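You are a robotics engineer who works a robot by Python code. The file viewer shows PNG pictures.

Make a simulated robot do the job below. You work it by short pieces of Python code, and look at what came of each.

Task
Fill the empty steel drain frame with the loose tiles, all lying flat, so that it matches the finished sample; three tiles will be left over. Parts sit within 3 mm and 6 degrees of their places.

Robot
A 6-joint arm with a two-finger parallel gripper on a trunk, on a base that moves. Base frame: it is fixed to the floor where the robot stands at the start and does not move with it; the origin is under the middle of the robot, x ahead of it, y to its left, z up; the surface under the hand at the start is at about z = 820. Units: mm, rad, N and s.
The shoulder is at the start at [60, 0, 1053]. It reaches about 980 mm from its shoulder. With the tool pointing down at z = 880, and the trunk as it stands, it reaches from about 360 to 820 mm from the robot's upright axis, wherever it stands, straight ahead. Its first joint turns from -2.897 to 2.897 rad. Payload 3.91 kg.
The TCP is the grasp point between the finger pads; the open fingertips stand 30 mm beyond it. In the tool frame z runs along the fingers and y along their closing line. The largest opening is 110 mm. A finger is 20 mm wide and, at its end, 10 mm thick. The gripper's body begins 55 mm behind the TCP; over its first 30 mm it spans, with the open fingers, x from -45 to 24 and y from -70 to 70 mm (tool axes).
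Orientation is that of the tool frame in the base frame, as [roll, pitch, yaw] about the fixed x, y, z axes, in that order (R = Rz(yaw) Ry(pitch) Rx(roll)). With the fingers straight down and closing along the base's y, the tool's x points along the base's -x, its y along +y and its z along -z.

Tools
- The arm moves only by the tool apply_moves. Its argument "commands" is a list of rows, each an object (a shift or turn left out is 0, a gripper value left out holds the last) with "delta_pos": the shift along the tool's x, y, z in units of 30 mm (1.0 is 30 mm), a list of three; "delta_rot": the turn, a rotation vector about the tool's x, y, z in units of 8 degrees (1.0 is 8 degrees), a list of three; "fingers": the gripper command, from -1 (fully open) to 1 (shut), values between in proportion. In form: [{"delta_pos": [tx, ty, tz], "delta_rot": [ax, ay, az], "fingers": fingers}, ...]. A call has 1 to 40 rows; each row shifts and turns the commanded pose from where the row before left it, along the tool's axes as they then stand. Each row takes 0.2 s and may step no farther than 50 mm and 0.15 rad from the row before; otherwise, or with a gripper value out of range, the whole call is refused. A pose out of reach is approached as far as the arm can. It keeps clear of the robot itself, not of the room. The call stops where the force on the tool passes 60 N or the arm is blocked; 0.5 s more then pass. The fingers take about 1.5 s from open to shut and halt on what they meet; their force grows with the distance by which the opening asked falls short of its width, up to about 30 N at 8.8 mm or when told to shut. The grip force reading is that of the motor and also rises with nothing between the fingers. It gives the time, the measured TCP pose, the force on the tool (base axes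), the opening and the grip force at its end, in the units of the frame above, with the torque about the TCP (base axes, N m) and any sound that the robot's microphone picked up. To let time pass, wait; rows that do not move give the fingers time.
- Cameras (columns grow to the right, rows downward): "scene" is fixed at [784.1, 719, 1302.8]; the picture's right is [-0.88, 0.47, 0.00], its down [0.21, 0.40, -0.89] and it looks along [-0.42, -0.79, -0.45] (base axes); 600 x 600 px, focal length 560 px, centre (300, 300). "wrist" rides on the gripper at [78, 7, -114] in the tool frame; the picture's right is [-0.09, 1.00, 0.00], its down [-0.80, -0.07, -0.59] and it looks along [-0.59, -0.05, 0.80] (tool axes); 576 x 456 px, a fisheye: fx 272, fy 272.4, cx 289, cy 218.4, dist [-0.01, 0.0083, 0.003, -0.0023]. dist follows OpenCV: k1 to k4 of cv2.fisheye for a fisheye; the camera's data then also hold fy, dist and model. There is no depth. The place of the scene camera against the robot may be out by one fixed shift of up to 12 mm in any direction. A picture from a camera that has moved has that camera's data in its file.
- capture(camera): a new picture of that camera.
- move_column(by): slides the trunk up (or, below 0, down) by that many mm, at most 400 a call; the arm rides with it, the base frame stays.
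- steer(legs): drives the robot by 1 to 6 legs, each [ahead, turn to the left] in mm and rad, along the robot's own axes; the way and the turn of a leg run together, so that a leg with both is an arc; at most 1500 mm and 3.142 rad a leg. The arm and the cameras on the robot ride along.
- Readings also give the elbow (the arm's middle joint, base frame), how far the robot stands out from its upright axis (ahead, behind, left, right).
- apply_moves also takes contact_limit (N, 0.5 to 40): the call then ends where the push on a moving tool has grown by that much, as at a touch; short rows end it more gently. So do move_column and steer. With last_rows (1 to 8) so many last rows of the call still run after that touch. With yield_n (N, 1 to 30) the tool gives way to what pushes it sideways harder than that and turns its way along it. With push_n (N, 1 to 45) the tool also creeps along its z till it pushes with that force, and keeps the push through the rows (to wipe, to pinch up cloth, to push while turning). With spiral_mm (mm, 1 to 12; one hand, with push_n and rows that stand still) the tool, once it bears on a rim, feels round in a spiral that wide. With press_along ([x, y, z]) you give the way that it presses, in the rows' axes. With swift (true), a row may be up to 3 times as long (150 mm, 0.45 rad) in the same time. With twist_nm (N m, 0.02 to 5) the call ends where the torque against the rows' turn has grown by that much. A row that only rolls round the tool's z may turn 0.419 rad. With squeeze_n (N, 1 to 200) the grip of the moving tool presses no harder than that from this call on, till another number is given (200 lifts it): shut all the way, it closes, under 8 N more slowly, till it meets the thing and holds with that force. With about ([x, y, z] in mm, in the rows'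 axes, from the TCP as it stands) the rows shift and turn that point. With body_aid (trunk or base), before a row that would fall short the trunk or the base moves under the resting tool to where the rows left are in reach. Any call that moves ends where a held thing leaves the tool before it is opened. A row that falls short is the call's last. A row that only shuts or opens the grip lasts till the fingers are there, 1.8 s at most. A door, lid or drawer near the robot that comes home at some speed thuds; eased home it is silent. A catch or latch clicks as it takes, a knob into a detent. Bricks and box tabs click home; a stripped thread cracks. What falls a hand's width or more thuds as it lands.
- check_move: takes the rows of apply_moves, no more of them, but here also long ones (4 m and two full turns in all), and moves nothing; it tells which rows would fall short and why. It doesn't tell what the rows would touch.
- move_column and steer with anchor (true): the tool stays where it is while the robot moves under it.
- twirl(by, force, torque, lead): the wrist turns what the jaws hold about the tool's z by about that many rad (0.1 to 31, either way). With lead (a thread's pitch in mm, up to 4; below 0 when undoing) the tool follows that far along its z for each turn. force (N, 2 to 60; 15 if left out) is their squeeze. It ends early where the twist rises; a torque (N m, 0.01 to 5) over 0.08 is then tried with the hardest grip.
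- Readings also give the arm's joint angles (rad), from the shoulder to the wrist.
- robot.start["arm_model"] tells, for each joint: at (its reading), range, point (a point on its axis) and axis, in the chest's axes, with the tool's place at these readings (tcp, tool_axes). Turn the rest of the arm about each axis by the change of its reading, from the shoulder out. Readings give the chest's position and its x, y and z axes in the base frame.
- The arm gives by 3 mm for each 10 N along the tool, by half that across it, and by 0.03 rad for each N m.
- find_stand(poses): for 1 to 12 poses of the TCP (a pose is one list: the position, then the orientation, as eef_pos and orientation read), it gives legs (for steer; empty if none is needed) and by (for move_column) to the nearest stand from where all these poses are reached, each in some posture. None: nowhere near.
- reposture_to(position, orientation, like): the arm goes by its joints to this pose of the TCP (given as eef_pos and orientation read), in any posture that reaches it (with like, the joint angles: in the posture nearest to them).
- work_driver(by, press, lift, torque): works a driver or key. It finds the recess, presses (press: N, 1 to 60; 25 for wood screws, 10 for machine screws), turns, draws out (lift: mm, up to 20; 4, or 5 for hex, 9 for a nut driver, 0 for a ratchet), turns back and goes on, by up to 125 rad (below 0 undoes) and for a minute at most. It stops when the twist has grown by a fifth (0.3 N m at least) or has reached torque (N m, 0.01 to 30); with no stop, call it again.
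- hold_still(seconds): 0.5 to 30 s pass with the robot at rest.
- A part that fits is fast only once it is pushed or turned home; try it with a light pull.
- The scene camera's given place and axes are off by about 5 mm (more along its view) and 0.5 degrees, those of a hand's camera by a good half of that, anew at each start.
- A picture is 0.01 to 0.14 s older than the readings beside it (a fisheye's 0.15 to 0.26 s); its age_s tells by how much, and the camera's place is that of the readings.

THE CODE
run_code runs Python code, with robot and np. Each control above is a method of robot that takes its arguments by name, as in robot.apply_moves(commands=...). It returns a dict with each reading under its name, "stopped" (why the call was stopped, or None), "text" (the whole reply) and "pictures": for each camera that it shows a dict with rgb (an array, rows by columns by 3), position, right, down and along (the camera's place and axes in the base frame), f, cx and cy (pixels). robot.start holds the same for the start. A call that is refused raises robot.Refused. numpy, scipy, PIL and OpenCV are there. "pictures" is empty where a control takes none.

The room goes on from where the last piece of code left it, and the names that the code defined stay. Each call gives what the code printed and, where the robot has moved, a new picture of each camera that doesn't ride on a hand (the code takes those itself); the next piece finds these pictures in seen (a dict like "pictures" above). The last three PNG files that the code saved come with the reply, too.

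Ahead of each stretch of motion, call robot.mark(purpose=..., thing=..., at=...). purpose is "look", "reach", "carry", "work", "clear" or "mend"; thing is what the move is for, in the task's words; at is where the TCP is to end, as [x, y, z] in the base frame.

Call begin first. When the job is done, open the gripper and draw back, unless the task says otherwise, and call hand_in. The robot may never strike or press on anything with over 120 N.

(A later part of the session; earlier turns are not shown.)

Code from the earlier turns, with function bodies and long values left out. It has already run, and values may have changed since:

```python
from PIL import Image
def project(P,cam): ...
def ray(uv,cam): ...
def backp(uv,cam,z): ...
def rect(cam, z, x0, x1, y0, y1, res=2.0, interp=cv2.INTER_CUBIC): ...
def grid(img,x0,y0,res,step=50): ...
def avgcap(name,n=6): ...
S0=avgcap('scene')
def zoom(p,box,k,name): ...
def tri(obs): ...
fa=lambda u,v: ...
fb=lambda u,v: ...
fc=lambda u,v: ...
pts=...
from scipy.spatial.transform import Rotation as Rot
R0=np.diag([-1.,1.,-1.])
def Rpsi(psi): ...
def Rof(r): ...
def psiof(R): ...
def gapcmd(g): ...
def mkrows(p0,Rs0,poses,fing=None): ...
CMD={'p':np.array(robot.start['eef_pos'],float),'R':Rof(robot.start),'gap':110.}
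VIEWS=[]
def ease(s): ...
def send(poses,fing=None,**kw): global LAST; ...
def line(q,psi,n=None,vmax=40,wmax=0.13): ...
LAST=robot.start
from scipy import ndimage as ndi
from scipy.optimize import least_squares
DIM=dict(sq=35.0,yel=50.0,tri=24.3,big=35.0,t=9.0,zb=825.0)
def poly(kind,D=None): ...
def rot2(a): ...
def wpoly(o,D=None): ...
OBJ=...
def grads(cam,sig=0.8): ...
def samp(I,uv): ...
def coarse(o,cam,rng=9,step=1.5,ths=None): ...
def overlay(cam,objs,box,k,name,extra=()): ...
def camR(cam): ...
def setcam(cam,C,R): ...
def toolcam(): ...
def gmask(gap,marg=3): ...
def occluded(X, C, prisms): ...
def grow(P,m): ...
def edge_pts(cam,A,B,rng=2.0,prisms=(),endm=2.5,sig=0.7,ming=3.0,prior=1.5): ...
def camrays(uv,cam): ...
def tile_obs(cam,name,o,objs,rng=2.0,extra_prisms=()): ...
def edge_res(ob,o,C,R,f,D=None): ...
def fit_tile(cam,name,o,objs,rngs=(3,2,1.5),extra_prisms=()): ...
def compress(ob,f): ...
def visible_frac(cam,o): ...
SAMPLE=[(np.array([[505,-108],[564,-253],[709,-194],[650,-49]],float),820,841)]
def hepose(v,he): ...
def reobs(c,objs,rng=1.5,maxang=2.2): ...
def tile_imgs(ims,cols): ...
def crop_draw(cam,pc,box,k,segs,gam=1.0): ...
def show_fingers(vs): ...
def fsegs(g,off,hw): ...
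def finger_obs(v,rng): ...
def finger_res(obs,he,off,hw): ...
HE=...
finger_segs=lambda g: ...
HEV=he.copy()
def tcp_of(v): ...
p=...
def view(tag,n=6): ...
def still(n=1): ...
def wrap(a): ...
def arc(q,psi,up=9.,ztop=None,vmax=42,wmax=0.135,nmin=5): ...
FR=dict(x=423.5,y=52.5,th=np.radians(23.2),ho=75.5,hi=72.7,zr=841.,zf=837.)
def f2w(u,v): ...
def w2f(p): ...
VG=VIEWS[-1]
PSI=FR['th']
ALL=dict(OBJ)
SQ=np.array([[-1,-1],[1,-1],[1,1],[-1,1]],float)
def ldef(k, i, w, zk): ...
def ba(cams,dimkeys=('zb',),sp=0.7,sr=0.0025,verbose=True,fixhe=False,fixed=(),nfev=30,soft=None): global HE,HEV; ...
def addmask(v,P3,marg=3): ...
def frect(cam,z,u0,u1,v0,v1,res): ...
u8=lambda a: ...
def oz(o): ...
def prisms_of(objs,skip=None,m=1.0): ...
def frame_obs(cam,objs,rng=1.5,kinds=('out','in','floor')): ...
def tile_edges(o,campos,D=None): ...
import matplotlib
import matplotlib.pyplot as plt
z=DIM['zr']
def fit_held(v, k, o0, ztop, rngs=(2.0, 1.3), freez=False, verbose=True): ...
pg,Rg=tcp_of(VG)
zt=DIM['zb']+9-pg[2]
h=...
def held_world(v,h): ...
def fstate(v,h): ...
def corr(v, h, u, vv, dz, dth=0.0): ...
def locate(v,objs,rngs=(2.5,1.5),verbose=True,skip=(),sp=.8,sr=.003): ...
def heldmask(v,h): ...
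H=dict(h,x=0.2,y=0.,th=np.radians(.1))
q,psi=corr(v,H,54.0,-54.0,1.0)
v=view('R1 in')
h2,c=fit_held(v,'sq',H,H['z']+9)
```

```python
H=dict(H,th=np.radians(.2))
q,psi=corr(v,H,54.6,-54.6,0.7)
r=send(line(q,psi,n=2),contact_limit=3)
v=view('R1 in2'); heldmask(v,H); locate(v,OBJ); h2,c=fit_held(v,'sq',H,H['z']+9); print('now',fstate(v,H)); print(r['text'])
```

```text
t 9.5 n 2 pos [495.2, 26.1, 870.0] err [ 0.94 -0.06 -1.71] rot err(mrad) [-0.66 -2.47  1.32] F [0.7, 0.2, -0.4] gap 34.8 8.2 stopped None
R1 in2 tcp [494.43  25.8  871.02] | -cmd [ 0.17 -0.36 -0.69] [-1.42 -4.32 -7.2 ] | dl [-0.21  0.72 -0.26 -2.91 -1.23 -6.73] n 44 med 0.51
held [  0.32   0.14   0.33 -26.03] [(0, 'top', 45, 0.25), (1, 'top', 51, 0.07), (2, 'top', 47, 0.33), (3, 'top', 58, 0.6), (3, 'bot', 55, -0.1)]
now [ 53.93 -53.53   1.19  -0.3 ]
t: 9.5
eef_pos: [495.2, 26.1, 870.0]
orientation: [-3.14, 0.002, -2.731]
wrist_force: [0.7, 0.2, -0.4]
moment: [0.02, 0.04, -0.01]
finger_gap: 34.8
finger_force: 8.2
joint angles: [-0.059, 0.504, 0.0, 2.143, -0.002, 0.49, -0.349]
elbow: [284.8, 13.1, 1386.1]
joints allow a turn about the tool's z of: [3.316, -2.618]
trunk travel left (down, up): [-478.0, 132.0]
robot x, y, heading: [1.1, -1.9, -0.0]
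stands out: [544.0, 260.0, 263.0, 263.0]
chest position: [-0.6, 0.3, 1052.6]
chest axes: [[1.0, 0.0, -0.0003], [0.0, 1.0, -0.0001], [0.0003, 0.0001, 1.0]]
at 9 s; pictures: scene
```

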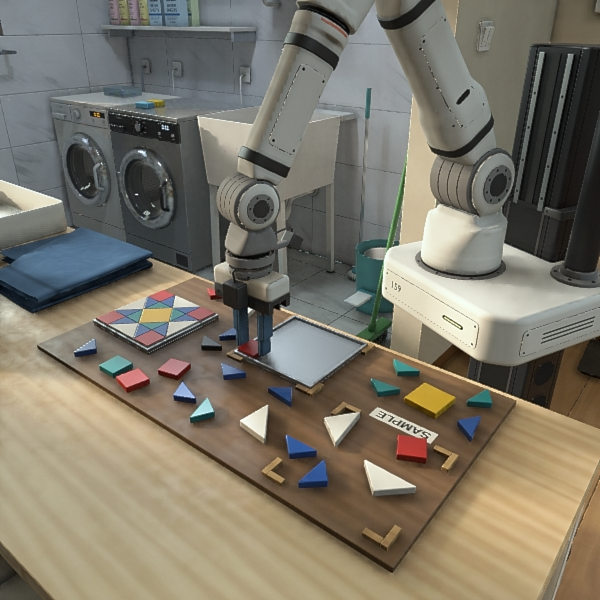

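```python
AM=robot.start['arm_model']; JI=[0,1,3,4,5,6]; CH=np.array([-0.8,0.2,1052.6])
def fk(q):
    R=np.eye(3); t=np.zeros(3)
    for i in JI:
        a=np.array(AM['axis'][i]); a/=np.linalg.norm(a); p=np.array(AM['point'][i]); Q=Rot.from_rotvec(a*(q[i]-AM['at'][i])).as_matrix()
        t=t+R@(p-Q@p); R=R@Q
    return R@np.array(AM['tcp'])+t+CH, R@Rot.from_matrix(np.array(AM['tool_axes']).T).as_matrix()
def ik(p,R,q0):
    q=np.array(q0,float)
    def f(x):
        q[JI]=x; a,B=fk(q); return np.r_[a-p,200*Rot.from_matrix(B@R.T).as_rotvec()]
    q[JI]=least_squares(f,q[JI].copy()).x; return q
def joints_report(vs):
    prev=None
    for w in vs:
        if 'cmd' not in w: continue
        qr=np.array(w['read']['joint angles']); qc=ik(w['cmd'],w['cmdR'],qr); qv=ik(*tcp_of(w),qr)
        print('%-12s'%w['tag'],'dcmd',((qc-prev)[JI]*1e3).round(0) if prev is not None else '','read-cmd',((qr-qc)[JI]*1e3).round(1),'vis-cmd',((qv-qc)[JI]*1e3).round(1),'fk-cmd',fk(qr)[0]-w['cmd']); prev=qc
np.set_printoptions(linewidth=250,precision=1)
ba(VIEWS+[S0],('zb','ho','zr'))
joints_report(VIEWS)
np.set_printoptions(precision=2)
w=view('again'); heldmask(w,H); locate(w,OBJ); print(w['C0'],v['C0'],np.abs(w['rgbf']-v['rgbf']).mean()); VIEWS.pop()
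```

```text
rms 0.92 med 0.46 792 it 9 HE [-0.1 -1.7  1.6  5.1 -1.2  5.1] sd [0.2 0.2 0.5 1.1 1.2 1.2] [  78.8    6.9 -111.2]
{'zb': (830.68, 0.52), 'ho': (75.71, 0.04), 'zr': (839.48, 0.53)} F [423.8  53.5  23.5]
way1         dcmd  read-cmd [ 3.7 -2.5  3.3  3.1 -2.6 -5.1] vis-cmd [ 1.6 -0.4  1.6  4.1 -3.3 -3.7] fk-cmd [-1.2 -0.9  0.3]
red1 hover   dcmd [  25.  190.  -67.    0. -122. -188.] read-cmd [-0.7 -3.4  4.8  3.1 -4.1  0.6] vis-cmd [-0.2  0.8 -0.2  5.1 -3.  -2.2] fk-cmd [-0.4  1.1  0.5]
R1 down      dcmd [  1.  26.  22.   0. -49. -35.] read-cmd [ 0.5 -0.7  1.4  3.1 -2.5 -6.7] vis-cmd [ 0.6  2.  -2.5  4.   0.5 -0.2] fk-cmd [ 0.   0.1 -0. ]
R1 grip      dcmd [-0.  0.  0.  0. -0. -0.] read-cmd [ 0.5  1.3 -0.6  3.1 -1.5 -4.7] vis-cmd [ 0.1  2.5 -3.   1.9 -0.1 -4.2] fk-cmd [ 0.4 -0.  -0.6]
R1 over      dcmd [-545. -184.  293.    0. -109.  633.] read-cmd [-1.7  3.2  1.6 -3.  -9.6 -0.4] vis-cmd [ 0.3  6.  -2.6 -7.1 -7.  -0.5] fk-cmd [ 0.6  0.5 -1.8]
R1 in        dcmd [ -4.  28.   3.   0. -32.   5.] read-cmd [ 2.2  1.9  4.4 -2.  -7.   3.5] vis-cmd [ 1.8  3.2 -1.2 -2.3 -5.4  1.1] fk-cmd [-1.1 -1.2 -1.7]
R1 in2       dcmd [ 1.  5. -4.  0. -1. -6.] read-cmd [ 0.6 -1.9  2.3 -2.  -5.1  0.7] vis-cmd [ 0.1  0.5  2.2 -2.1 -6.5  7.9] fk-cmd [ 0.2 -0.4  0.4]
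again tcp [494.41  25.93 871.06] | -cmd [ 0.15 -0.23 -0.65] [-0.78 -3.84 -6.21] | dl [-0.14  0.71 -0.21 -2.27 -0.76 -5.74] n 44 med 0.47
[419.3   0.9 984.5] [419.3   0.9 984.5] 1.8286022
at 9 s; pictures: none, as the robot has not moved
```

```python
def lin(q,psi,n):
    p=CMD['p']; a=psiof(CMD['R']); d=wrap(psi-a)
    return [(p+(np.array(q)-p)*(i+1)/n,Rpsi(a+d*(i+1)/n)) for i in range(n)]
q,psi=corr(v,H,55.0,-55.0,0.8)
r=send(lin(q,psiof(CMD['R']),3),contact_limit=3)
v=view('R1 in3'); heldmask(v,H); locate(v,OBJ); h2,c=fit_held(v,'sq',H,H['z']+9); print('now',fstate(v,H)); joints_report(VIEWS[-2:])
```

```text
t 10.4 n 3 pos [495.8, 24.9, 870.5] err [ 0.1  -0.34 -0.79] rot err(mrad) [-0.54 -0.24  1.32] F [-2.5, 0.4, 1.1] gap 34.8 8.5 stopped None
R1 in3 tcp [495.84  25.71 870.39] | -cmd [ 0.13  0.47 -0.89] [-0.9  -1.44  2.59] | dl [-0.33  0.64 -0.29 -1.16  0.02  3.97] n 44 med 0.44
held [  0.26   0.13   0.11 -26.03] [(0, 'top', 46, 0.39), (1, 'top', 51, -0.05), (2, 'top', 47, 0.32), (3, 'top', 58, 0.47), (3, 'bot', 55, -0.16)]
now [ 55.19 -54.32   0.56   0.27]
R1 in2       dcmd  read-cmd [ 0.6 -1.9  2.3 -2.  -5.1  0.7] vis-cmd [ 0.1  0.5  2.2 -2.1 -6.5  7.9] fk-cmd [ 0.23 -0.43  0.36]
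R1 in3       dcmd [ 2.  3. -4. -0.  1. -2.] read-cmd [-0.7 -1.   1.6 -2.  -4.4  1. ] vis-cmd [-1.5  1.8  0.5 -2.1 -3.7  0.7] fk-cmd [0.24 0.14 0.08]
at 10 s; pictures: scene
```

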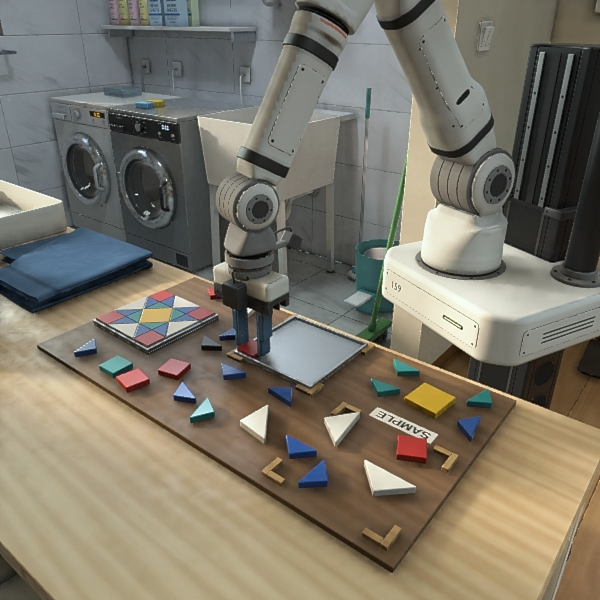

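```python
DIM['hi']=72.5
robot.mark(purpose='clear',thing='red square tile',at=CMD['p'].round().tolist())
c_,a_=held_world(v,H)
r=send(still(1),gapcmd(42))
def placed_report(names=None):
    for n in names or [n for n in OBJ if n.endswith('p')]:
        o=OBJ[n]; print(n,w2f([o['x'],o['y']]),'%.2f'%np.degrees((o['th']-FR['th']+np.pi/8)%(np.pi/4)-np.pi/8),'sd',o.get('sd',np.zeros(3))*[1,1,57])
def after_release(name,k,c_,a_):
    o=dict(k=k,x=float(c_[0]),y=float(c_[1]),th=float(a_),zk='zf'); n=name+'p'
    v=view(name+' set'); locate(v,OBJ,verbose=False); OBJ[n]=ALL[n]=o
    for rng in(2.5,1.5):
        v['obs']=[b for b in v['obs'] if b['name']!=n]+[compress(b,272) for b in tile_obs(v,n,o,OBJ,rng)]
        ba([v],(),verbose=False,fixhe=True,fixed=[m for m in ALL if m!=n])
    placed_report([n]); print([(b['i'],b['w'],b['n'],round(float(b['res'].mean()),2)) for b in v['obs'] if b['name']==n]); return v
def tile_obs(cam,name,o,objs,rng=2.0,extra_prisms=()):
    C=np.asarray(cam['position']); out=[]
    pr=[(grow(wpoly(q),1.0),oz(q),oz(q)+DIM['t']+.5) for m,q in objs.items() if m!=name and np.hypot(q['x']-o['x'],q['y']-o['y'])<110]+list(extra_prisms)
    inframe=o.get('zk')=='zf'
    for i,w,A,B,f in tile_edges(o,C):
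        mid=(A+B)/2; dz=project(mid+[0,0,DIM['t']*(-1 if w=='top' else 1)],cam)-project(mid,cam); t=project(mid+(B-A)*.01,cam)-project(mid,cam); t/=np.linalg.norm(t); sep=abs(dz[0]*t[1]-dz[1]*t[0])
        if f>0 and sep<3.0 and (w=='top' or sep>0.5): continue
        wall=inframe and np.abs(w2f(mid)).max()>69
        if wall and (w=='bot' or (f>0 and sep<6)): continue
        uv,g=edge_pts(cam,A,B,min(rng,1.5) if wall else rng if f<=0 or sep<3 else min(rng,sep/2.2),pr)
        if len(uv)>=4: out.append(dict(name=name,i=i,w=w,inner=bool(f>0 and w=='top') or wall,uv=uv,g=g,rays=camrays(uv,cam)))
    return out
def frame_segs(): return [(np.r_[f2w(*(SQ[i]*h)),DIM['zr']],np.r_[f2w(*(SQ[(i+1)%4]*h)),DIM['zr']]) for i in range(4) for h in(DIM['hi'],DIM['ho'])]
def show(v,objs,name='a.png',box=(215,115,365,245),k=5,extra=None):
    segs=[(A,B,(0,255,0) if w=='top' else (255,0,255)) for n,o in objs.items() for i,w,A,B,f in tile_edges(o,v['position']) if not(w=='bot' and o.get('zk')=='zf')]+frame_segs()+(extra or [])
    Image.fromarray(np.hstack([crop_draw(v,v,box,k,[]),crop_draw(v,v,box,k,segs)])).save(name)
v=after_release('R1','sq',c_,a_); show(v,OBJ)
```

```text
t 11.2 n 1 pos [496.9, 26.2, 870.1] err [ 1.2   0.96 -1.19] rot err(mrad) [-0.54 -0.24  1.32] F [-0.5, -0.5, -0.3] gap 41.9 0.1 stopped None
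R1p [ 55.03 -54.72] 0.34 sd [0.08 0.12 0.32]
[(0, 'top', 46, -0.06), (1, 'top', 51, 0.18), (2, 'top', 47, -0.34), (3, 'top', 58, 0.5), (3, 'bot', 55, -0.03)]
at 11 s; pictures: scene, a.png
```

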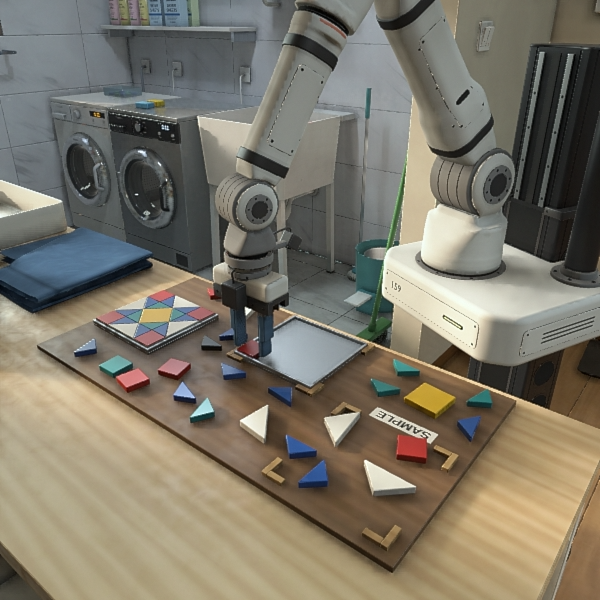

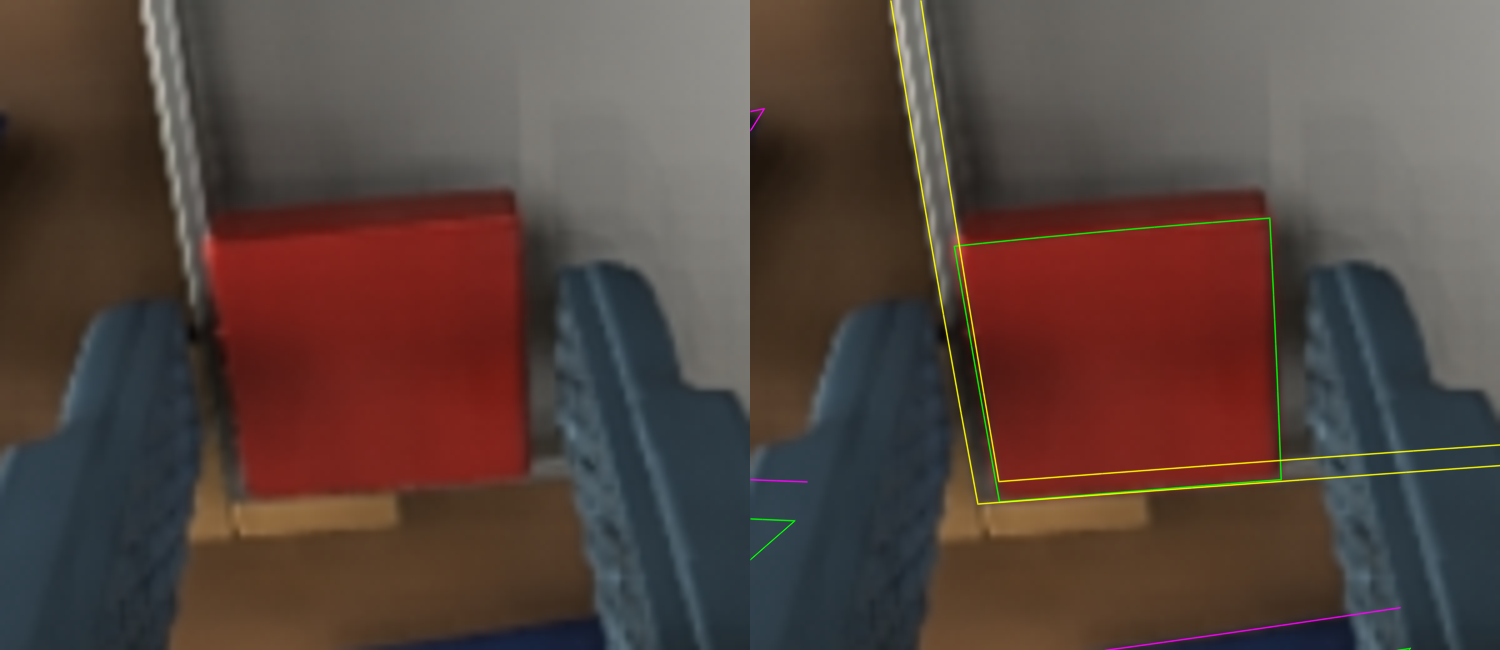

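```python
LABEL={'R':'red square tile','W':'white triangle tile','B':'blue triangle tile','T':'teal triangle tile','Y':'yellow square tile'}
def pdist(P,Q):
    # signed separation of two convex polygons (largest separating gap over the edge normals)
    best=-1e9
    for A,B in((P,Q),(Q,P)):
        e=np.roll(A,-1,0)-A; n=np.c_[e[:,1],-e[:,0]]/np.linalg.norm(e,axis=1)[:,None]
        best=max(best,((B@n.T).min(0)-(A*n).sum(1)).max())
    return best
def fingers_poly(xy,psi,gap): return [(SQ*[10,5.75]+[0,s*(gap/2+5.75)])@rot2(psi).T+xy for s in(-1,1)]
def clearance(name,psi,gap):
    o=OBJ[name]; F=fingers_poly(np.array([o['x'],o['y']]),psi,gap)
    L=[(min(pdist(f,wpoly(q)) for f in F),n) for n,q in OBJ.items() if n!=name]+[(min(pdist(f,np.array([f2w(*(p*75.6)) for p in SQ])) for f in F),'frame'),(min(pdist(f,SAMPLE[0][0]) for f in F),'sample')]
    return [(round(float(a),1),n) for a,n in sorted(L)[:2]]
def refit(v,name,rngs=(2.5,1.5)):
    o=dict(OBJ[name]); n=name+'_%d'%len(VIEWS); ALL[n]=o
    for rng in rngs:
        v['obs']=[b for b in v['obs'] if b['name'] not in(n,name)]+[dict(compress(b,272),name=n) for b in tile_obs(v,name,o,OBJ,rng)]
        ba([v],(),verbose=False,fixhe=True,fixed=[m for m in ALL if m!=n])
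    return o,n
def rel(v,o):
    p,R=tcp_of(v); d=(R@R0).T@(np.array([o['x'],o['y'],oz(o)+9])-p); return d,wrap(o['th']-psiof(R))
def reach(name,psi,extra=11.,zoff=0.,depth=4.2):
    global PSI
    o=OBJ[name]; g=DIM[o['k']]+extra; print('clearance',clearance(name,psi,g)); z=DIM['zb']+9-depth+30+.7+zoff
    robot.mark(purpose='reach',thing=LABEL[name[0]],at=[round(o['x']),round(o['y']),round(z-zoff)])
    if zoff: P=arc((o['x'],o['y'],z),psi)
    else:
        P=arc((o['x'],o['y'],z+14),psi); P+=[(np.array([o['x'],o['y'],z+d]),Rpsi(psi)) for d in(5,0)]
    send(P,[None]+[gapcmd(g)]*(len(P)-1)); PSI=psi
    v=view(name+' at'); locate(v,OBJ); d,a=rel(v,o); print('tile in hand frame',d[:2],'depth %.2f'%(d[2]+30),'ang %.2f'%np.degrees(a)); show(v,OBJ); return v
for n in('R2','R3','R4'): print(n,[clearance(n,OBJ[n]['th']+k,46) for k in(0,np.pi/2)])
ba(VIEWS+[S0],('zb','ho','zr'))
v=reach('R2',OBJ['R2']['th'])
```

```text
R2 [[(16.9, 'B4'), (18.8, 'R3')], [(8.0, 'R3'), (23.2, 'B4')]]
R3 [[(-4.2, 'Xt'), (32.9, 'R2')], [(2.8, 'R2'), (18.6, 'Xt')]]
R4 [[(31.3, 'W4'), (42.9, 'B7')], [(20.4, 'W4'), (39.2, 'Y')]]
rms 0.94 med 0.46 966 it 10 HE [-0.08 -1.65  1.8   5.38 -1.02  4.82] sd [0.18 0.19 0.39 0.96 1.09 1.16] [  78.67    6.84 -111.07]
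{'zb': (830.5, 0.37), 'ho': (75.8, 0.04), 'zr': (839.27, 0.37)} F [423.89  53.56  23.49]
clearance [(16.9, 'B4'), (18.9, 'R3')]
t 13.3 n 8 pos [617.4, 13.5, 864.4] err [-0.98  0.02 -1.6 ] rot err(mrad) [-3.11  1.37 -3.77] F [-1.1, -0.2, -0.3] gap 45.6 0.1 stopped None
R2 at tcp [617.34  14.51 863.86] | -cmd [-1.04  1.03 -2.14] [-3.75  0.59 -2.74] | dl [ 0.48  0.65 -0.84 -1.85  1.45  2.7 ] n 47 med 0.97
tile in hand frame [ 0.25 -1.39] depth 5.64 ang 0.16
at 13 s; pictures: scene, a.png
```

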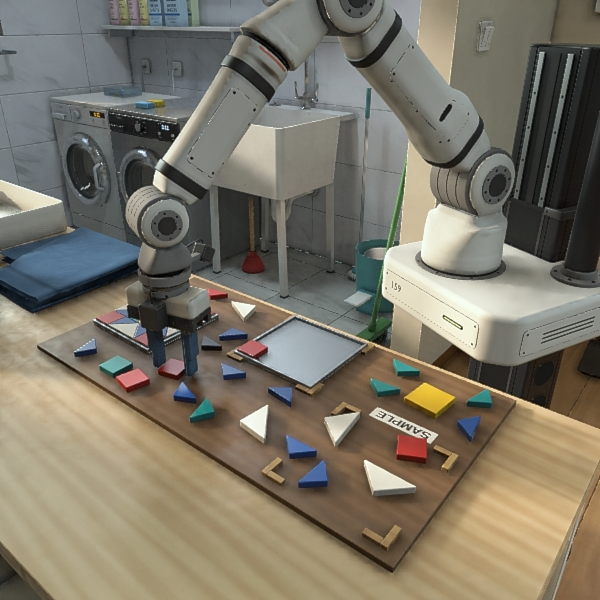

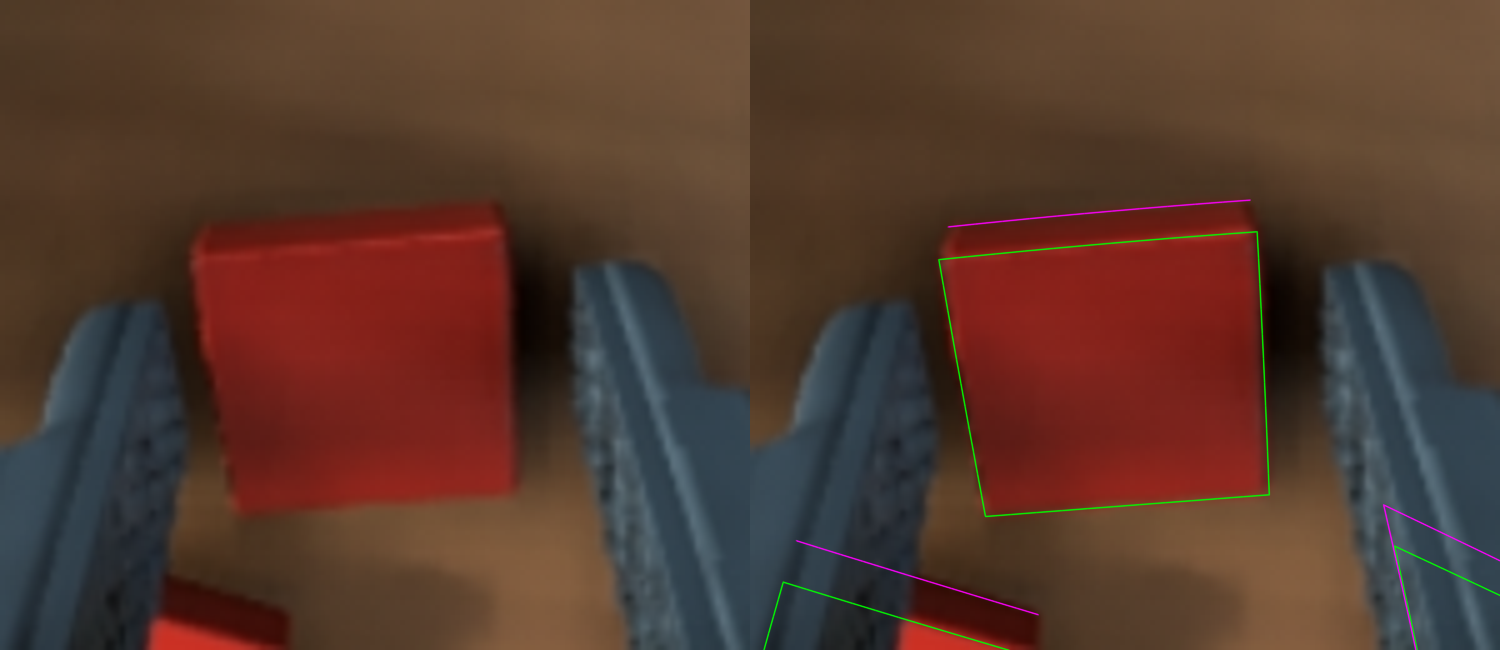

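```python
ba(VIEWS+[S0],('zb','ho','zr','zf'),verbose=2)
reobs(v,OBJ); v['obs']+=frame_obs(v,OBJ,1.3,('out','in'))
ba(VIEWS+[S0],('zb','ho','zr','zf','sq','tri','big','t'))
d,a=rel(v,OBJ['R2']); print(d,np.degrees(a))
print([(b['name'],b['i'],b['w'],round(float(b['res'].mean()),2)) for b in v['obs']])
overlay(v,OBJ,(0,0,576,330),3,'b.png',frame_segs())
```

```text
rms 1.04 med 0.49 1060 it 12 HE [-0.08 -1.64  1.71  5.3  -1.06  4.84] sd [0.17 0.19 0.48 0.91 1.04 1.13] [  78.71    6.84 -111.15]
{'zb': (830.62, 0.5), 'ho': (75.8, 0.03), 'zr': (839.5, 0.5), 'zf': (834.84, 0.52)} F [423.87  53.55  23.49]
way1 dl [ 0.48  0.09  0.45 -0.45 -0.29 -2.9 ] 44 tcp-cmd [-0.05 -0.5  -0.18] [ 2.03 -3.04 -1.83] eef-cmd [ 0.5  0.1 -0.9]
red1 hover dl [ 0.47 -0.49 -0.24  1.32 -0.69  0.59] 22 tcp-cmd [ 0.84  0.08 -0.29] [ 1.96 -3.97 -2.8 ] eef-cmd [ 1.6 -0.2  0.6]
R1 down dl [-0.18 -0.65 -0.03 -0.28  1.83 -5.37] 18 tcp-cmd [ 0.76 -0.45 -0.38] [ 2.45 -1.   -4.54] eef-cmd [ 0.75 -0.77 -0.6 ]
R1 grip dl [-0.15 -0.96 -0.3  -1.95  0.41  0.45] 13 tcp-cmd [ 1.02 -0.58 -0.48] [ 0.92 -1.23  1.73] eef-cmd [ 0.95 -0.87 -0.5 ]
R1 over dl [-0.2  -0.99  0.44 -1.33  0.93  2.24] 52 tcp-cmd [ 1.87 -0.82 -1.85] [-3.07 -3.78  5.75] eef-cmd [ 1.21 -0.26 -1.6 ]
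R1 in dl [ 0.1  -0.01  0.19 -0.1   0.74  0.94] 44 tcp-cmd [ 1.32 -1.   -0.95] [-0.53 -3.31 -1.53] eef-cmd [ 1.39 -1.37 -1.87]
R1 in2 dl [-0.05  0.65 -0.03 -1.87 -0.72 -6.31] 44 tcp-cmd [ 0.26 -0.29 -0.46] [-0.38 -3.8  -6.78] eef-cmd [ 0.94 -0.06 -1.71]
R1 in3 dl [-0.2   0.59 -0.11 -0.75  0.17  3.29] 44 tcp-cmd [ 0.26  0.41 -0.71] [-0.49 -1.28  1.91] eef-cmd [ 0.1  -0.34 -0.79]
R1 set dl [-0.02  0.15 -0.08 -0.97  0.36  1.53] 43 tcp-cmd [ 0.95 -0.02 -1.05] [-0.55 -0.5   2.09] eef-cmd [ 1.2   0.96 -1.19]
R2 at dl [ 0.23  0.62 -0.83 -1.43 -0.46  2.05] 47 tcp-cmd [-1.05  1.   -1.99] [-3.32 -1.32 -3.4 ] eef-cmd [-0.98  0.02 -1.6 ]
rms 0.97 med 0.44 1060 it 13 HE [-0.08 -1.64  1.73  5.35 -1.04  4.87] sd [0.17 0.19 0.48 0.92 1.04 1.13] [  78.69    6.84 -111.14]
{'sq': (34.97, 0.06), 'tri': (23.9, 0.04), 'big': (34.82, 0.05), 't': (9.1, 0.04), 'zb': (830.62, 0.51), 'ho': (75.79, 0.04), 'zr': (839.56, 0.5), 'zf': (834.82, 0.53)} F [423.87  53.52  23.47]
[  0.18  -1.48 -24.4 ] -0.27039324670914877
[('R2', 0, 'top', -0.25), ('R2', 1, 'top', -0.11), ('R2', 2, 'top', -0.27), ('R2', 3, 'top', 0.85), ('R2', 3, 'bot', -0.22), ('W2', 0, 'top', 0.07), ('W2', 1, 'top', 0.51), ('W2', 1, 'bot', -0.09), ('W2', 2, 'top', 0.64), ('W2', 2, 'bot', -0.42), ('W3', 0, 'top', -0.1), ('W3', 1, 'top', 1.26), ('W3', 1, 'bot', -0.03), ('W3', 2, 'top', 0.01), ('B2', 0, 'top', -1.08), ('B2', 0, 'bot', -0.1), ('B2', 2, 'top', -0.25), ('B3', 0, 'top', -0.6), ('B3', 1, 'top', -0.33), ('B3', 2, 'top', -0.35), ('B3', 2, 'bot', -0.04), ('B5', 0, 'top', -0.18), ('B5', 0, 'bot', 0.18), ('B5', 1, 'top', 0.01), ('B5', 1, 'bot', 0.11), ('B5', 2, 'top', 0.05), ('B8', 0, 'top', 0.22), ('B8', 1, 'top', -0.13), ('B8', 1, 'bot', 0.27), ('B8', 2, 'top', -0.0), ('B8', 2, 'bot', 0.12), ('Xk', 0, 'top', 0.01), ('Xk', 1, 'top',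 -0.7), ('Xk', 2, 'top', -0.25), ('Xt', 0, 'top', -0.02), ('Xt', 1, 'top', 0.03), ('Xt', 3, 'top', 0.12), ('Xt', 3, 'bot', -0.25), ('R1p', 0, 'top', -0.14), ('R1p', 2, 'top', -0.02), ('R1p', 3, 'top', 0.01), ('F', 0, 'out', 0.02), ('F', 1, 'out', -0.1), ('F', 1, 'out', -0.17), ('F', 1, 'out', -0.14), ('F', 2, 'out', 0.51), ('F', 2, 'in', -0.24)]
at 13 s; pictures: b.png
```

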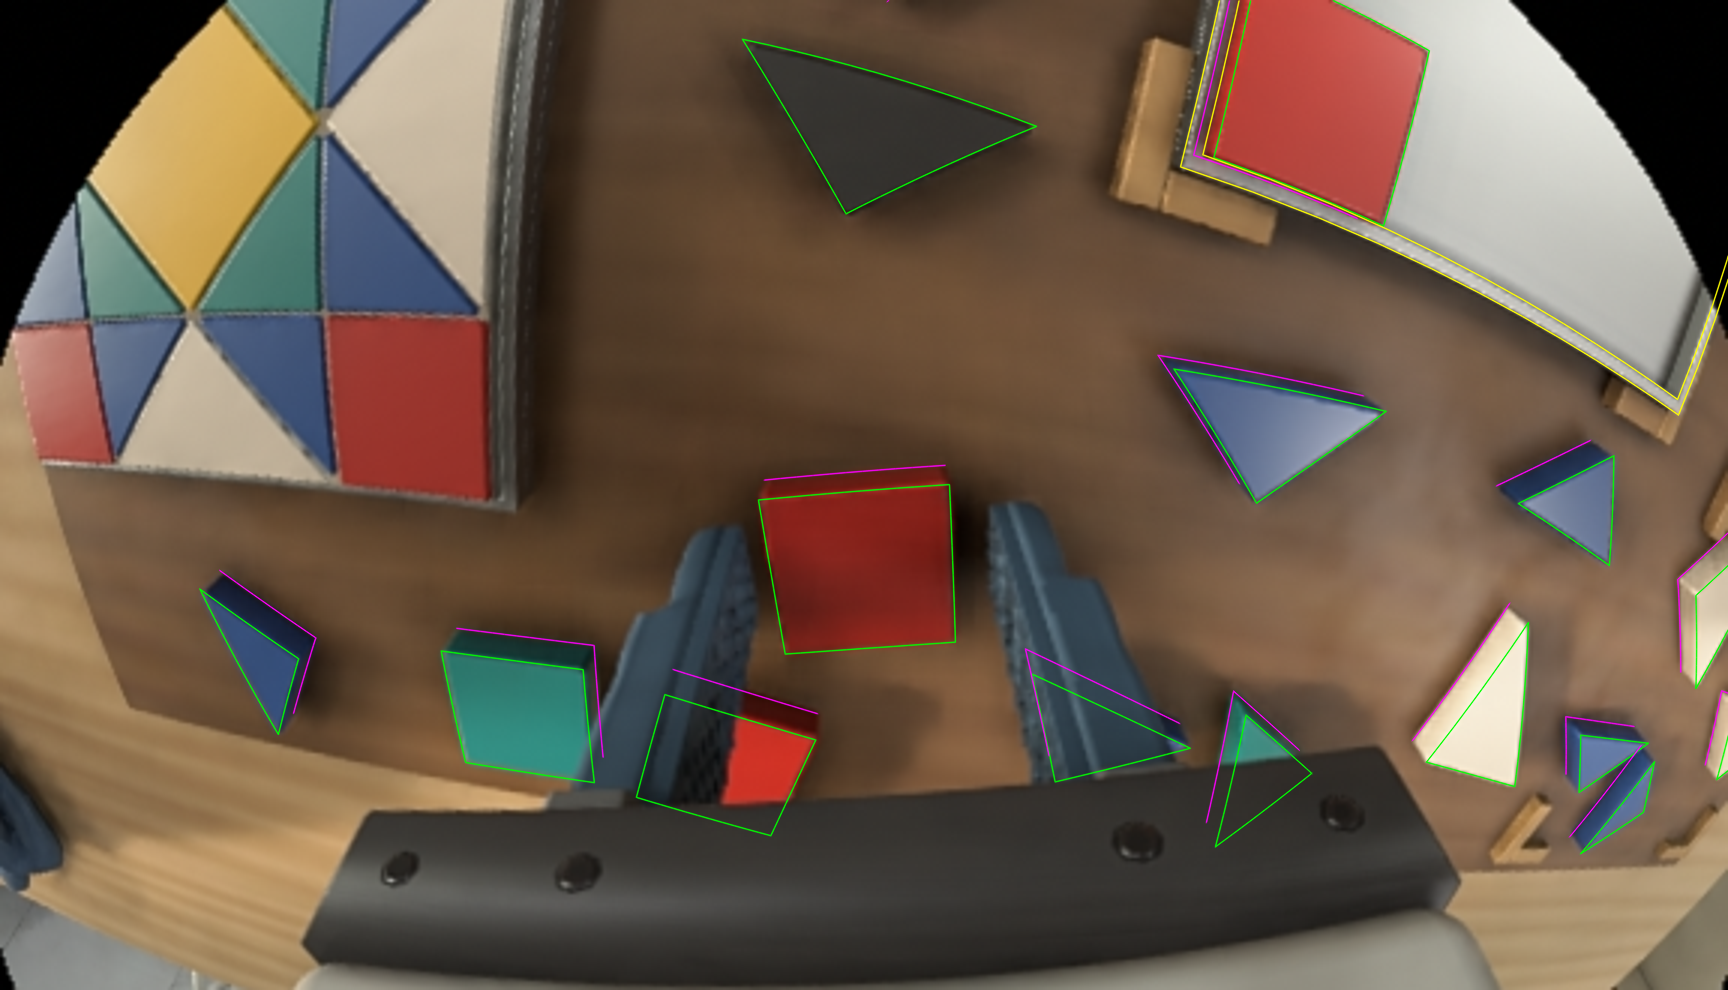

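```python
print([w['tag'] for w in VIEWS])
base={n:o for n,o in OBJ.items() if n!='R1p'}
for i,w in enumerate(VIEWS): w['objs']=dict(base,R1=ALL['R1']) if i<4 else dict(base) if i<9 else dict(OBJ)
S0['objs']=dict(base,R1=ALL['R1'])
GAM=1.0
def grads(cam,sig=0.8):
    key='g%.1f'%sig
    if key not in cam:
        I=cam['rgbf'] if GAM==1 else (cam['rgbf']/255)**GAM*255; g=[ndi.gaussian_filter(I,(sig,sig,0),order=o) for o in((0,1,0),(1,0,0))]
        cam[key]=g
    return cam[key]
def dropcache(c):
    for k in [k for k in c if k[:2] in('g0','g1','sp')]: del c[k]
_compress=compress
def compress(ob,f):
    b=_compress(ob,f)
    if ob.get('inner'): b['sig']=np.hypot(b['sig'],.35)
    return b
def observe(c,rng=1.5):
    reobs(c,c['objs'],rng); c['obs']+=[b for b in frame_obs(c,c['objs'],min(rng,1.4),('out','in')) if not(c is S0 and b['w']=='out' and b['i'] in(0,3))]
for GAM in(1.0,1.6,2.2):
    for c in VIEWS+[S0]: dropcache(c); observe(c)
    print('gamma',GAM); ba(VIEWS+[S0],('zb','ho','hi','zr','zf','sq','tri','big','yel','t'))
    e=np.array([b['res'] for c in VIEWS for b in c['obs'] if not b['inner']]); print('median px',np.median(abs(e)),np.percentile(abs(e),90),len(e))
```

```text
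['start', 'way1', 'red1 hover', 'R1 down', 'R1 grip', 'R1 over', 'R1 in', 'R1 in2', 'R1 in3', 'R1 set', 'R2 at']
gamma 1.0
rms 0.81 med 0.36 1100 it 14 HE [-0.08 -1.64  1.74  5.31 -1.07  5.07] sd [0.17 0.19 0.48 0.94 1.06 1.13] [  78.69    6.85 -111.12]
{'sq': (34.84, 0.08), 'yel': (50.05, 0.29), 'tri': (23.82, 0.06), 'big': (34.72, 0.07), 't': (9.1, 0.05), 'zb': (831.06, 0.56), 'ho': (75.6, 0.14), 'hi': (72.28, 0.14), 'zr': (840.01, 0.56), 'zf': (835.31, 0.59)} F [423.9   53.12  23.44]
median px 0.07720735576893906 0.32231292120509686 280
gamma 1.6
rms 0.86 med 0.43 1098 it 13 HE [-0.12 -1.66  1.7   5.09 -0.78  5.14] sd [0.17 0.2  0.48 0.96 1.06 1.13] [  78.74    6.8  -111.14]
{'sq': (34.66, 0.08), 'yel': (49.79, 0.29), 'tri': (23.59, 0.05), 'big': (34.47, 0.07), 't': (9.24, 0.05), 'zb': (831.03, 0.55), 'ho': (75.51, 0.14), 'hi': (72.29, 0.15), 'zr': (840.14, 0.56), 'zf': (835.32, 0.59)} F [423.85  53.06  23.45]
median px 0.09060512659837373 0.34314986052782037 278
gamma 2.2
rms 1.03 med 0.46 1090 it 18 HE [-0.16 -1.75  1.69  4.45 -0.55  5.12] sd [0.17 0.2  0.48 0.97 1.07 1.13] [  78.82    6.78 -111.1 ]
{'sq': (34.57, 0.08), 'yel': (49.54, 0.29), 'tri': (23.42, 0.06), 'big': (34.26, 0.07), 't': (9.37, 0.06), 'zb': (830.88, 0.55), 'ho': (75.47, 0.14), 'hi': (72.32, 0.15), 'zr': (840.13, 0.56), 'zf': (835.07, 0.59)} F [423.87  53.07  23.48]
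median px 0.10174755440717034 0.46994815576514004 275
at 13 s; pictures: none, as the robot has not moved
```

```python
GAM=1.0; DIM['t']=9.
PHYS=dict(sq=35.,yel=49.91,tri=24.25,big=34.79)
for c in VIEWS+[S0]: dropcache(c); observe(c)
ba(VIEWS+[S0],('zb','ho','hi','zr','zf','sq','tri','big'))
for c in VIEWS: dropcache(c)
_view2=view
def view(tag,n=6):
    if VIEWS: dropcache(VIEWS[-1])
    v=_view2(tag,n); v['objs']=dict(OBJ); return v
def grip(name,v,depth=4.1,squeeze=10):
    global H,HN
    o=OBJ[name]; d,a=rel(v,o); dd=d[2]+30-depth; P=[]; Fg=[]
    if abs(dd)>.6 or abs(d[0])>2.5 or abs(d[1])>2.5:
        q=CMD['p']+(CMD['R']@R0)@np.array([d[0],d[1],dd]); P=[(q,CMD['R'].copy())]; Fg=[gapcmd(DIM[o['k']]+5)]
    P+=[(P[0][0] if P else CMD['p'].copy(),CMD['R'].copy())]; Fg+=[1.0]
    send(P,Fg,squeeze_n=squeeze)
    OBJ.pop(name); w=view(name+' grip'); step=np.pi/2 if o['k'] in('sq','yel') else np.pi
    h=dict(k=o['k'],x=0. if len(P)>1 else d[0],y=0.,th=np.round(a/step)*step if step>2 else 0.,z=-35.); heldmask(w,h); p,R=locate(w,OBJ)
    zt=DIM['zb']+9-p[2]; d2,_=rel(w,o); h['x']=d2[0]
    H,c=fit_held(w,o['k'],h,zt,(3.,2.,1.3)); hz,_=fit_held(w,o['k'],H,zt,(1.3,),freez=True,verbose=False); print('depth %.2f (by size %.2f)'%(zt+30,hz['z']+39)); HN=name
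    show(c,{'h':H},'b.png'); return w
def look_held(tag,refit=True):
    global H
    v=view(tag); heldmask(v,H); locate(v,OBJ); h,c=fit_held(v,H['k'],H,H['z']+9,(1.6,1.2))
    if refit: H=h
    print('STATE u,v,dz,ang',fstate(v,H)); return v
def held_segs(v):
    c,a=held_world(v,H); o=dict(k=H['k'],x=c[0],y=c[1],th=a,z=c[2]); return [(A,B,(0,255,255)) for i,w,A,B,f in tile_edges(o,v['position'])]
def carry(u,vv,psi,dz=13.5):
    global PSI
    xy=f2w(u,vv)-rot2(psi)@[H['x'],H['y']]; z=DIM['zf']+dz-H['z']+1.2
    robot.mark(purpose='carry',thing=LABEL[HN[0]],at=[round(xy[0]),round(xy[1]),round(z-dz)])
    P=arc((xy[0],xy[1],z+4),psi); P+=[(np.array([xy[0],xy[1],z]),Rpsi(psi))]
    send(P); PSI=psi
    v=look_held(HN+' over'); show(v,OBJ,extra=held_segs(v)); return v
w=grip('R2',v)
if 32<LAST['finger_gap']<36: v=carry(53,53,FR['th'],dz=11)
```

```text
rms 0.82 med 0.37 1102 it 14 HE [-0.06 -1.61  1.72  5.52 -1.21  5.1 ] sd [0.17 0.19 0.48 0.94 1.06 1.13] [  78.68    6.87 -111.16]
{'sq': (34.82, 0.08), 'tri': (23.82, 0.05), 'big': (34.73, 0.07), 'zb': (831.37, 0.54), 'ho': (75.49, 0.13), 'hi': (72.18, 0.14), 'zr': (840.23, 0.56), 'zf': (835.7, 0.57)} F [423.88  52.9   23.42]
t 14.5 n 2 pos [617.7, 13.0, 866.8] err [-1.48  0.69 -1.28] rot err(mrad) [-3.11  1.37 -3.77] F [-1.2, 0.0, -0.1] gap 34.8 8.1 stopped None
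R2 grip tcp [617.73  12.96 866.18] | -cmd [-1.44  0.64 -1.91] [-3.57 -0.15 -3.5 ] | dl [-0.34 -0.68 -1.68 -1.54 -0.17  2.66] n 43 med 0.40
held [  0.15  -0.14   0.09 -25.81] [(0, 'top', 46, 0.12), (1, 'top', 51, -0.08), (2, 'top', 47, 0.87), (3, 'top', 58, 0.91), (3, 'bot', 54, -0.14)]
depth 4.19 (by size 3.94)
t 16.9 n 10 pos [452.2, 124.4, 883.0] err [0.95 1.74 0.29] rot err(mrad) [ 0.65 -2.99  1.75] F [-0.4, 0.3, -0.7] gap 34.7 8.2 stopped None
R2 over tcp [450.87 122.68 882.69] | -cmd [-0.38  0.01 -0.02] [ 1.9  -6.18  3.37] | dl [-1.02 -1.03  0.07 -0.94 -1.79  1.7 ] n 57 med 0.87
held [  0.22   0.11  -0.14 -25.81] [(0, 'top', 46, 0.18), (1, 'top', 51, -0.23), (2, 'top', 46, 0.12), (3, 'top', 58, -0.11), (3, 'bot', 54, -0.15)]
STATE u,v,dz,ang [52.95 53.38 12.18  0.05]
at 17 s; pictures: scene, b.png, a.png
```

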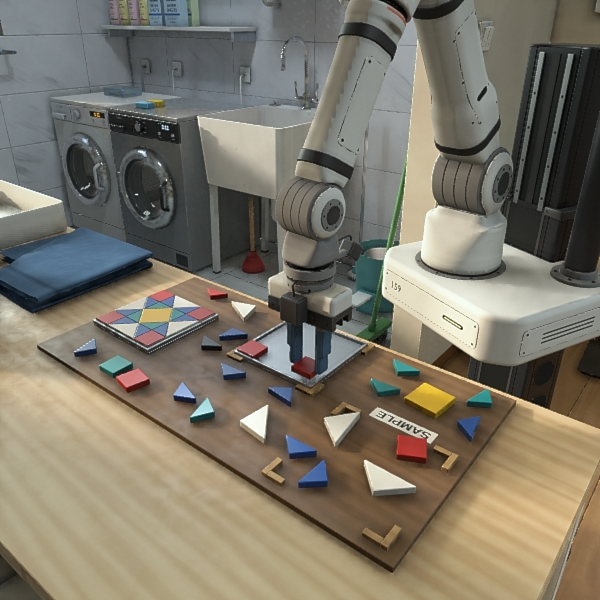

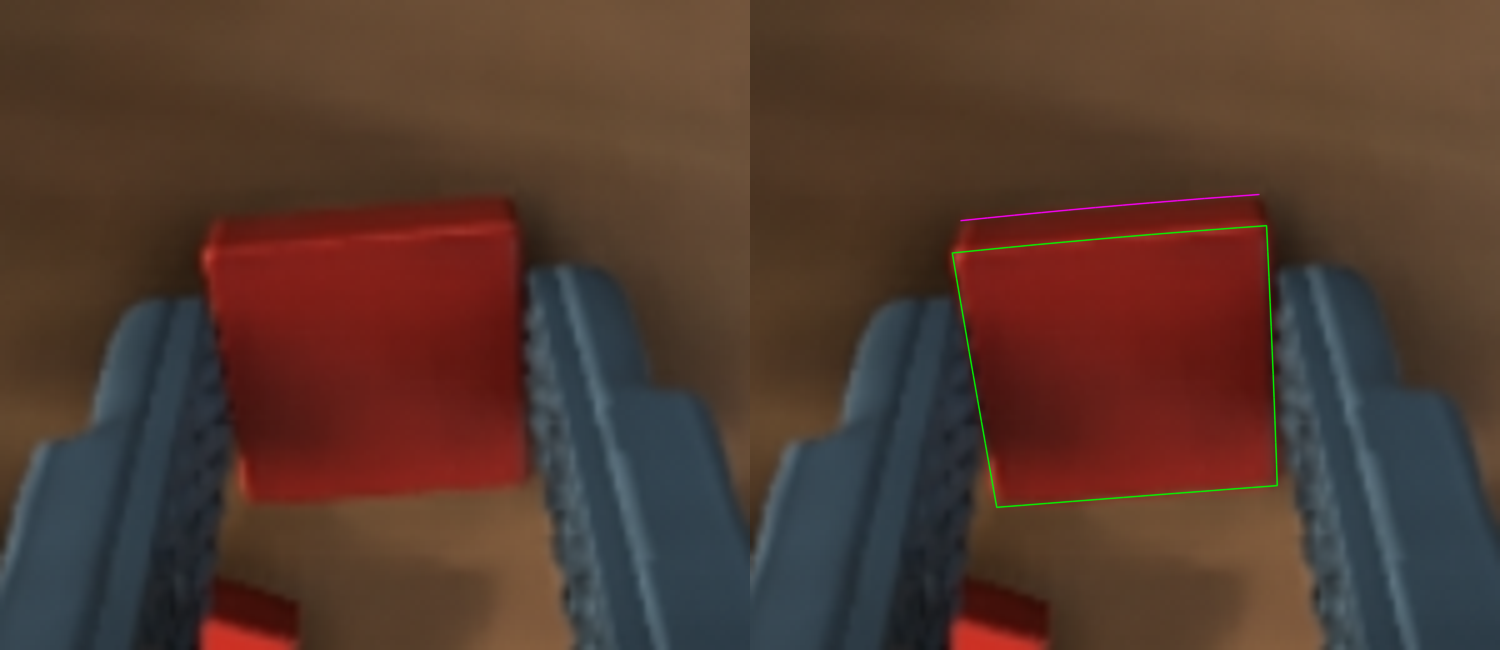

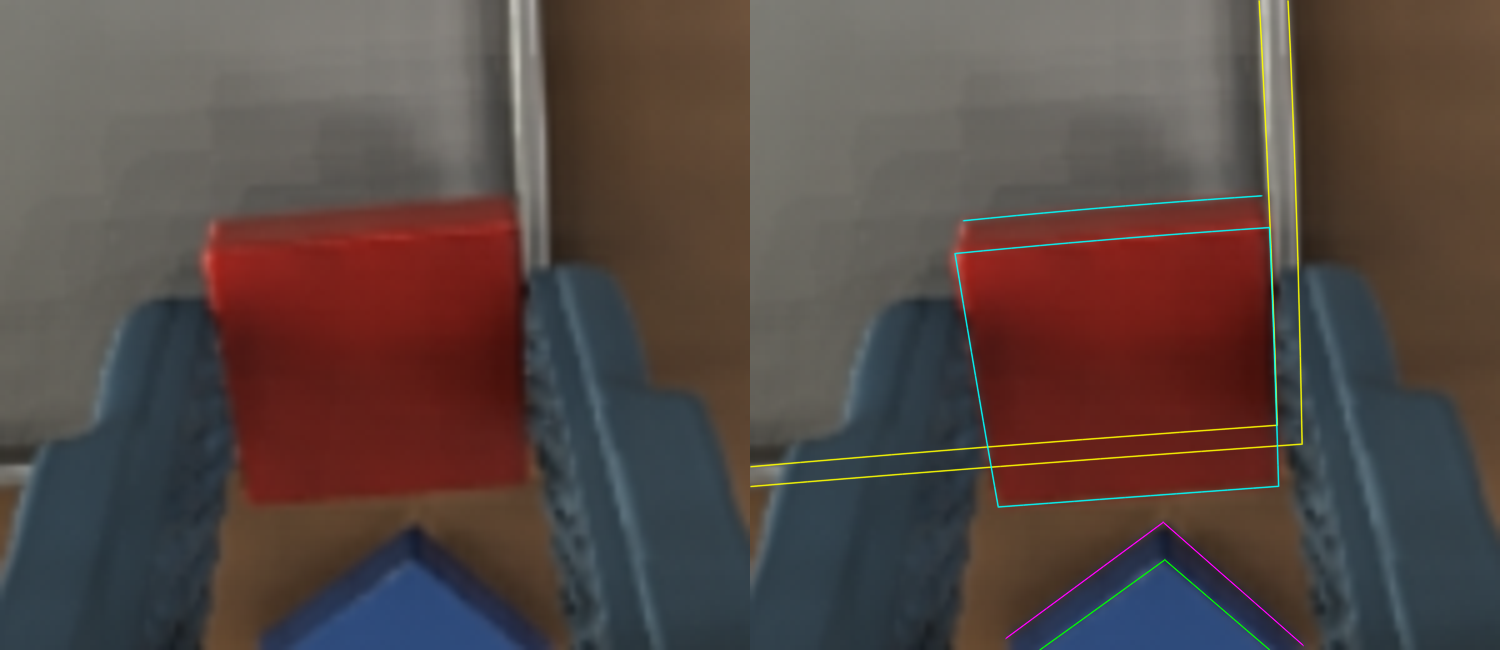

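```python
def gba(verbose=1): ba(VIEWS+[S0],('zb','ho','hi','zr','zf'),verbose=verbose)
def look_held(tag,refit=True):
    global H
    v=view(tag); heldmask(v,H); locate(v,OBJ); gba(0); observe(v,1.3); gba(0); h,c=fit_held(v,H['k'],H,H['z']+9,(1.6,1.2))
    if refit: H=h
    print('STATE u,v,dz,ang',fstate(v,H)); return v
def lower(v,via,to,dth=0.,n=3,m=2,limit=3):
    q1,psi=corr(v,H,*via,dth); q2,_=corr(v,H,*to,dth); p=CMD['p']; R=Rpsi(psi)
    P=[(np.r_[q1[:2],p[2]+(q1[2]-p[2])*s],R) for s in([.35,.75,1.] if n==3 else np.arange(1,n+1)/n)]+[(q1+(q2-q1)*(i+1)/m,R) for i in range(m)]
    r=send(P,contact_limit=limit)
    v=look_held(HN+' in'); show(v,OBJ,extra=held_segs(v)); return v
gba(); observe(v,1.3); gba(); print(fstate(v,H))
v=lower(v,(53.7,53.7,1.4),(55.0,55.0,0.9))
```

```text
rms 0.92 med 0.39 1302 it 15 HE [ 0.01 -1.67  1.65  5.07 -1.63  5.16] sd [0.16 0.18 0.48 0.84 0.96 1.06] [  78.77    6.94 -111.18]
{'zb': (831.51, 0.49), 'ho': (75.5, 0.07), 'hi': (72.16, 0.08), 'zr': (840.36, 0.5), 'zf': (835.63, 0.5)} F [424.05  53.08  23.41]
rms 0.90 med 0.40 1304 it 15 HE [ 0.01 -1.66  1.65  5.12 -1.64  5.18] sd [0.16 0.18 0.48 0.84 0.96 1.06] [  78.76    6.94 -111.18]
{'zb': (831.5, 0.49), 'ho': (75.5, 0.07), 'hi': (72.16, 0.08), 'zr': (840.36, 0.5), 'zf': (835.64, 0.5)} F [424.05  53.09  23.41]
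[53.11 53.34 12.29  0.01]
t 18.1 n 5 pos [453.5, 123.0, 870.8] err [ 1.18 -1.94 -0.52] rot err(mrad) [ 0.65 -2.99  1.87] F [-1.5, -0.4, -0.1] gap 34.7 8.9 stopped None
R2 in tcp [452.34 123.81 870.92] | -cmd [ 0.02 -1.13 -0.39] [ 2.91 -3.65  2.83] | dl [ 0.22 -0.66  0.08  0.31 -1.37  3.09] n 56 med 0.65
held [  0.17   0.12  -0.12 -25.81] [(0, 'top', 46, 0.26), (1, 'top', 51, -0.08), (2, 'top', 45, 0.32), (3, 'top', 58, 0.68), (3, 'bot', 54, -0.1)]
STATE u,v,dz,ang [54.39 53.81  0.5   0.03]
at 18 s; pictures: scene, a.png
```

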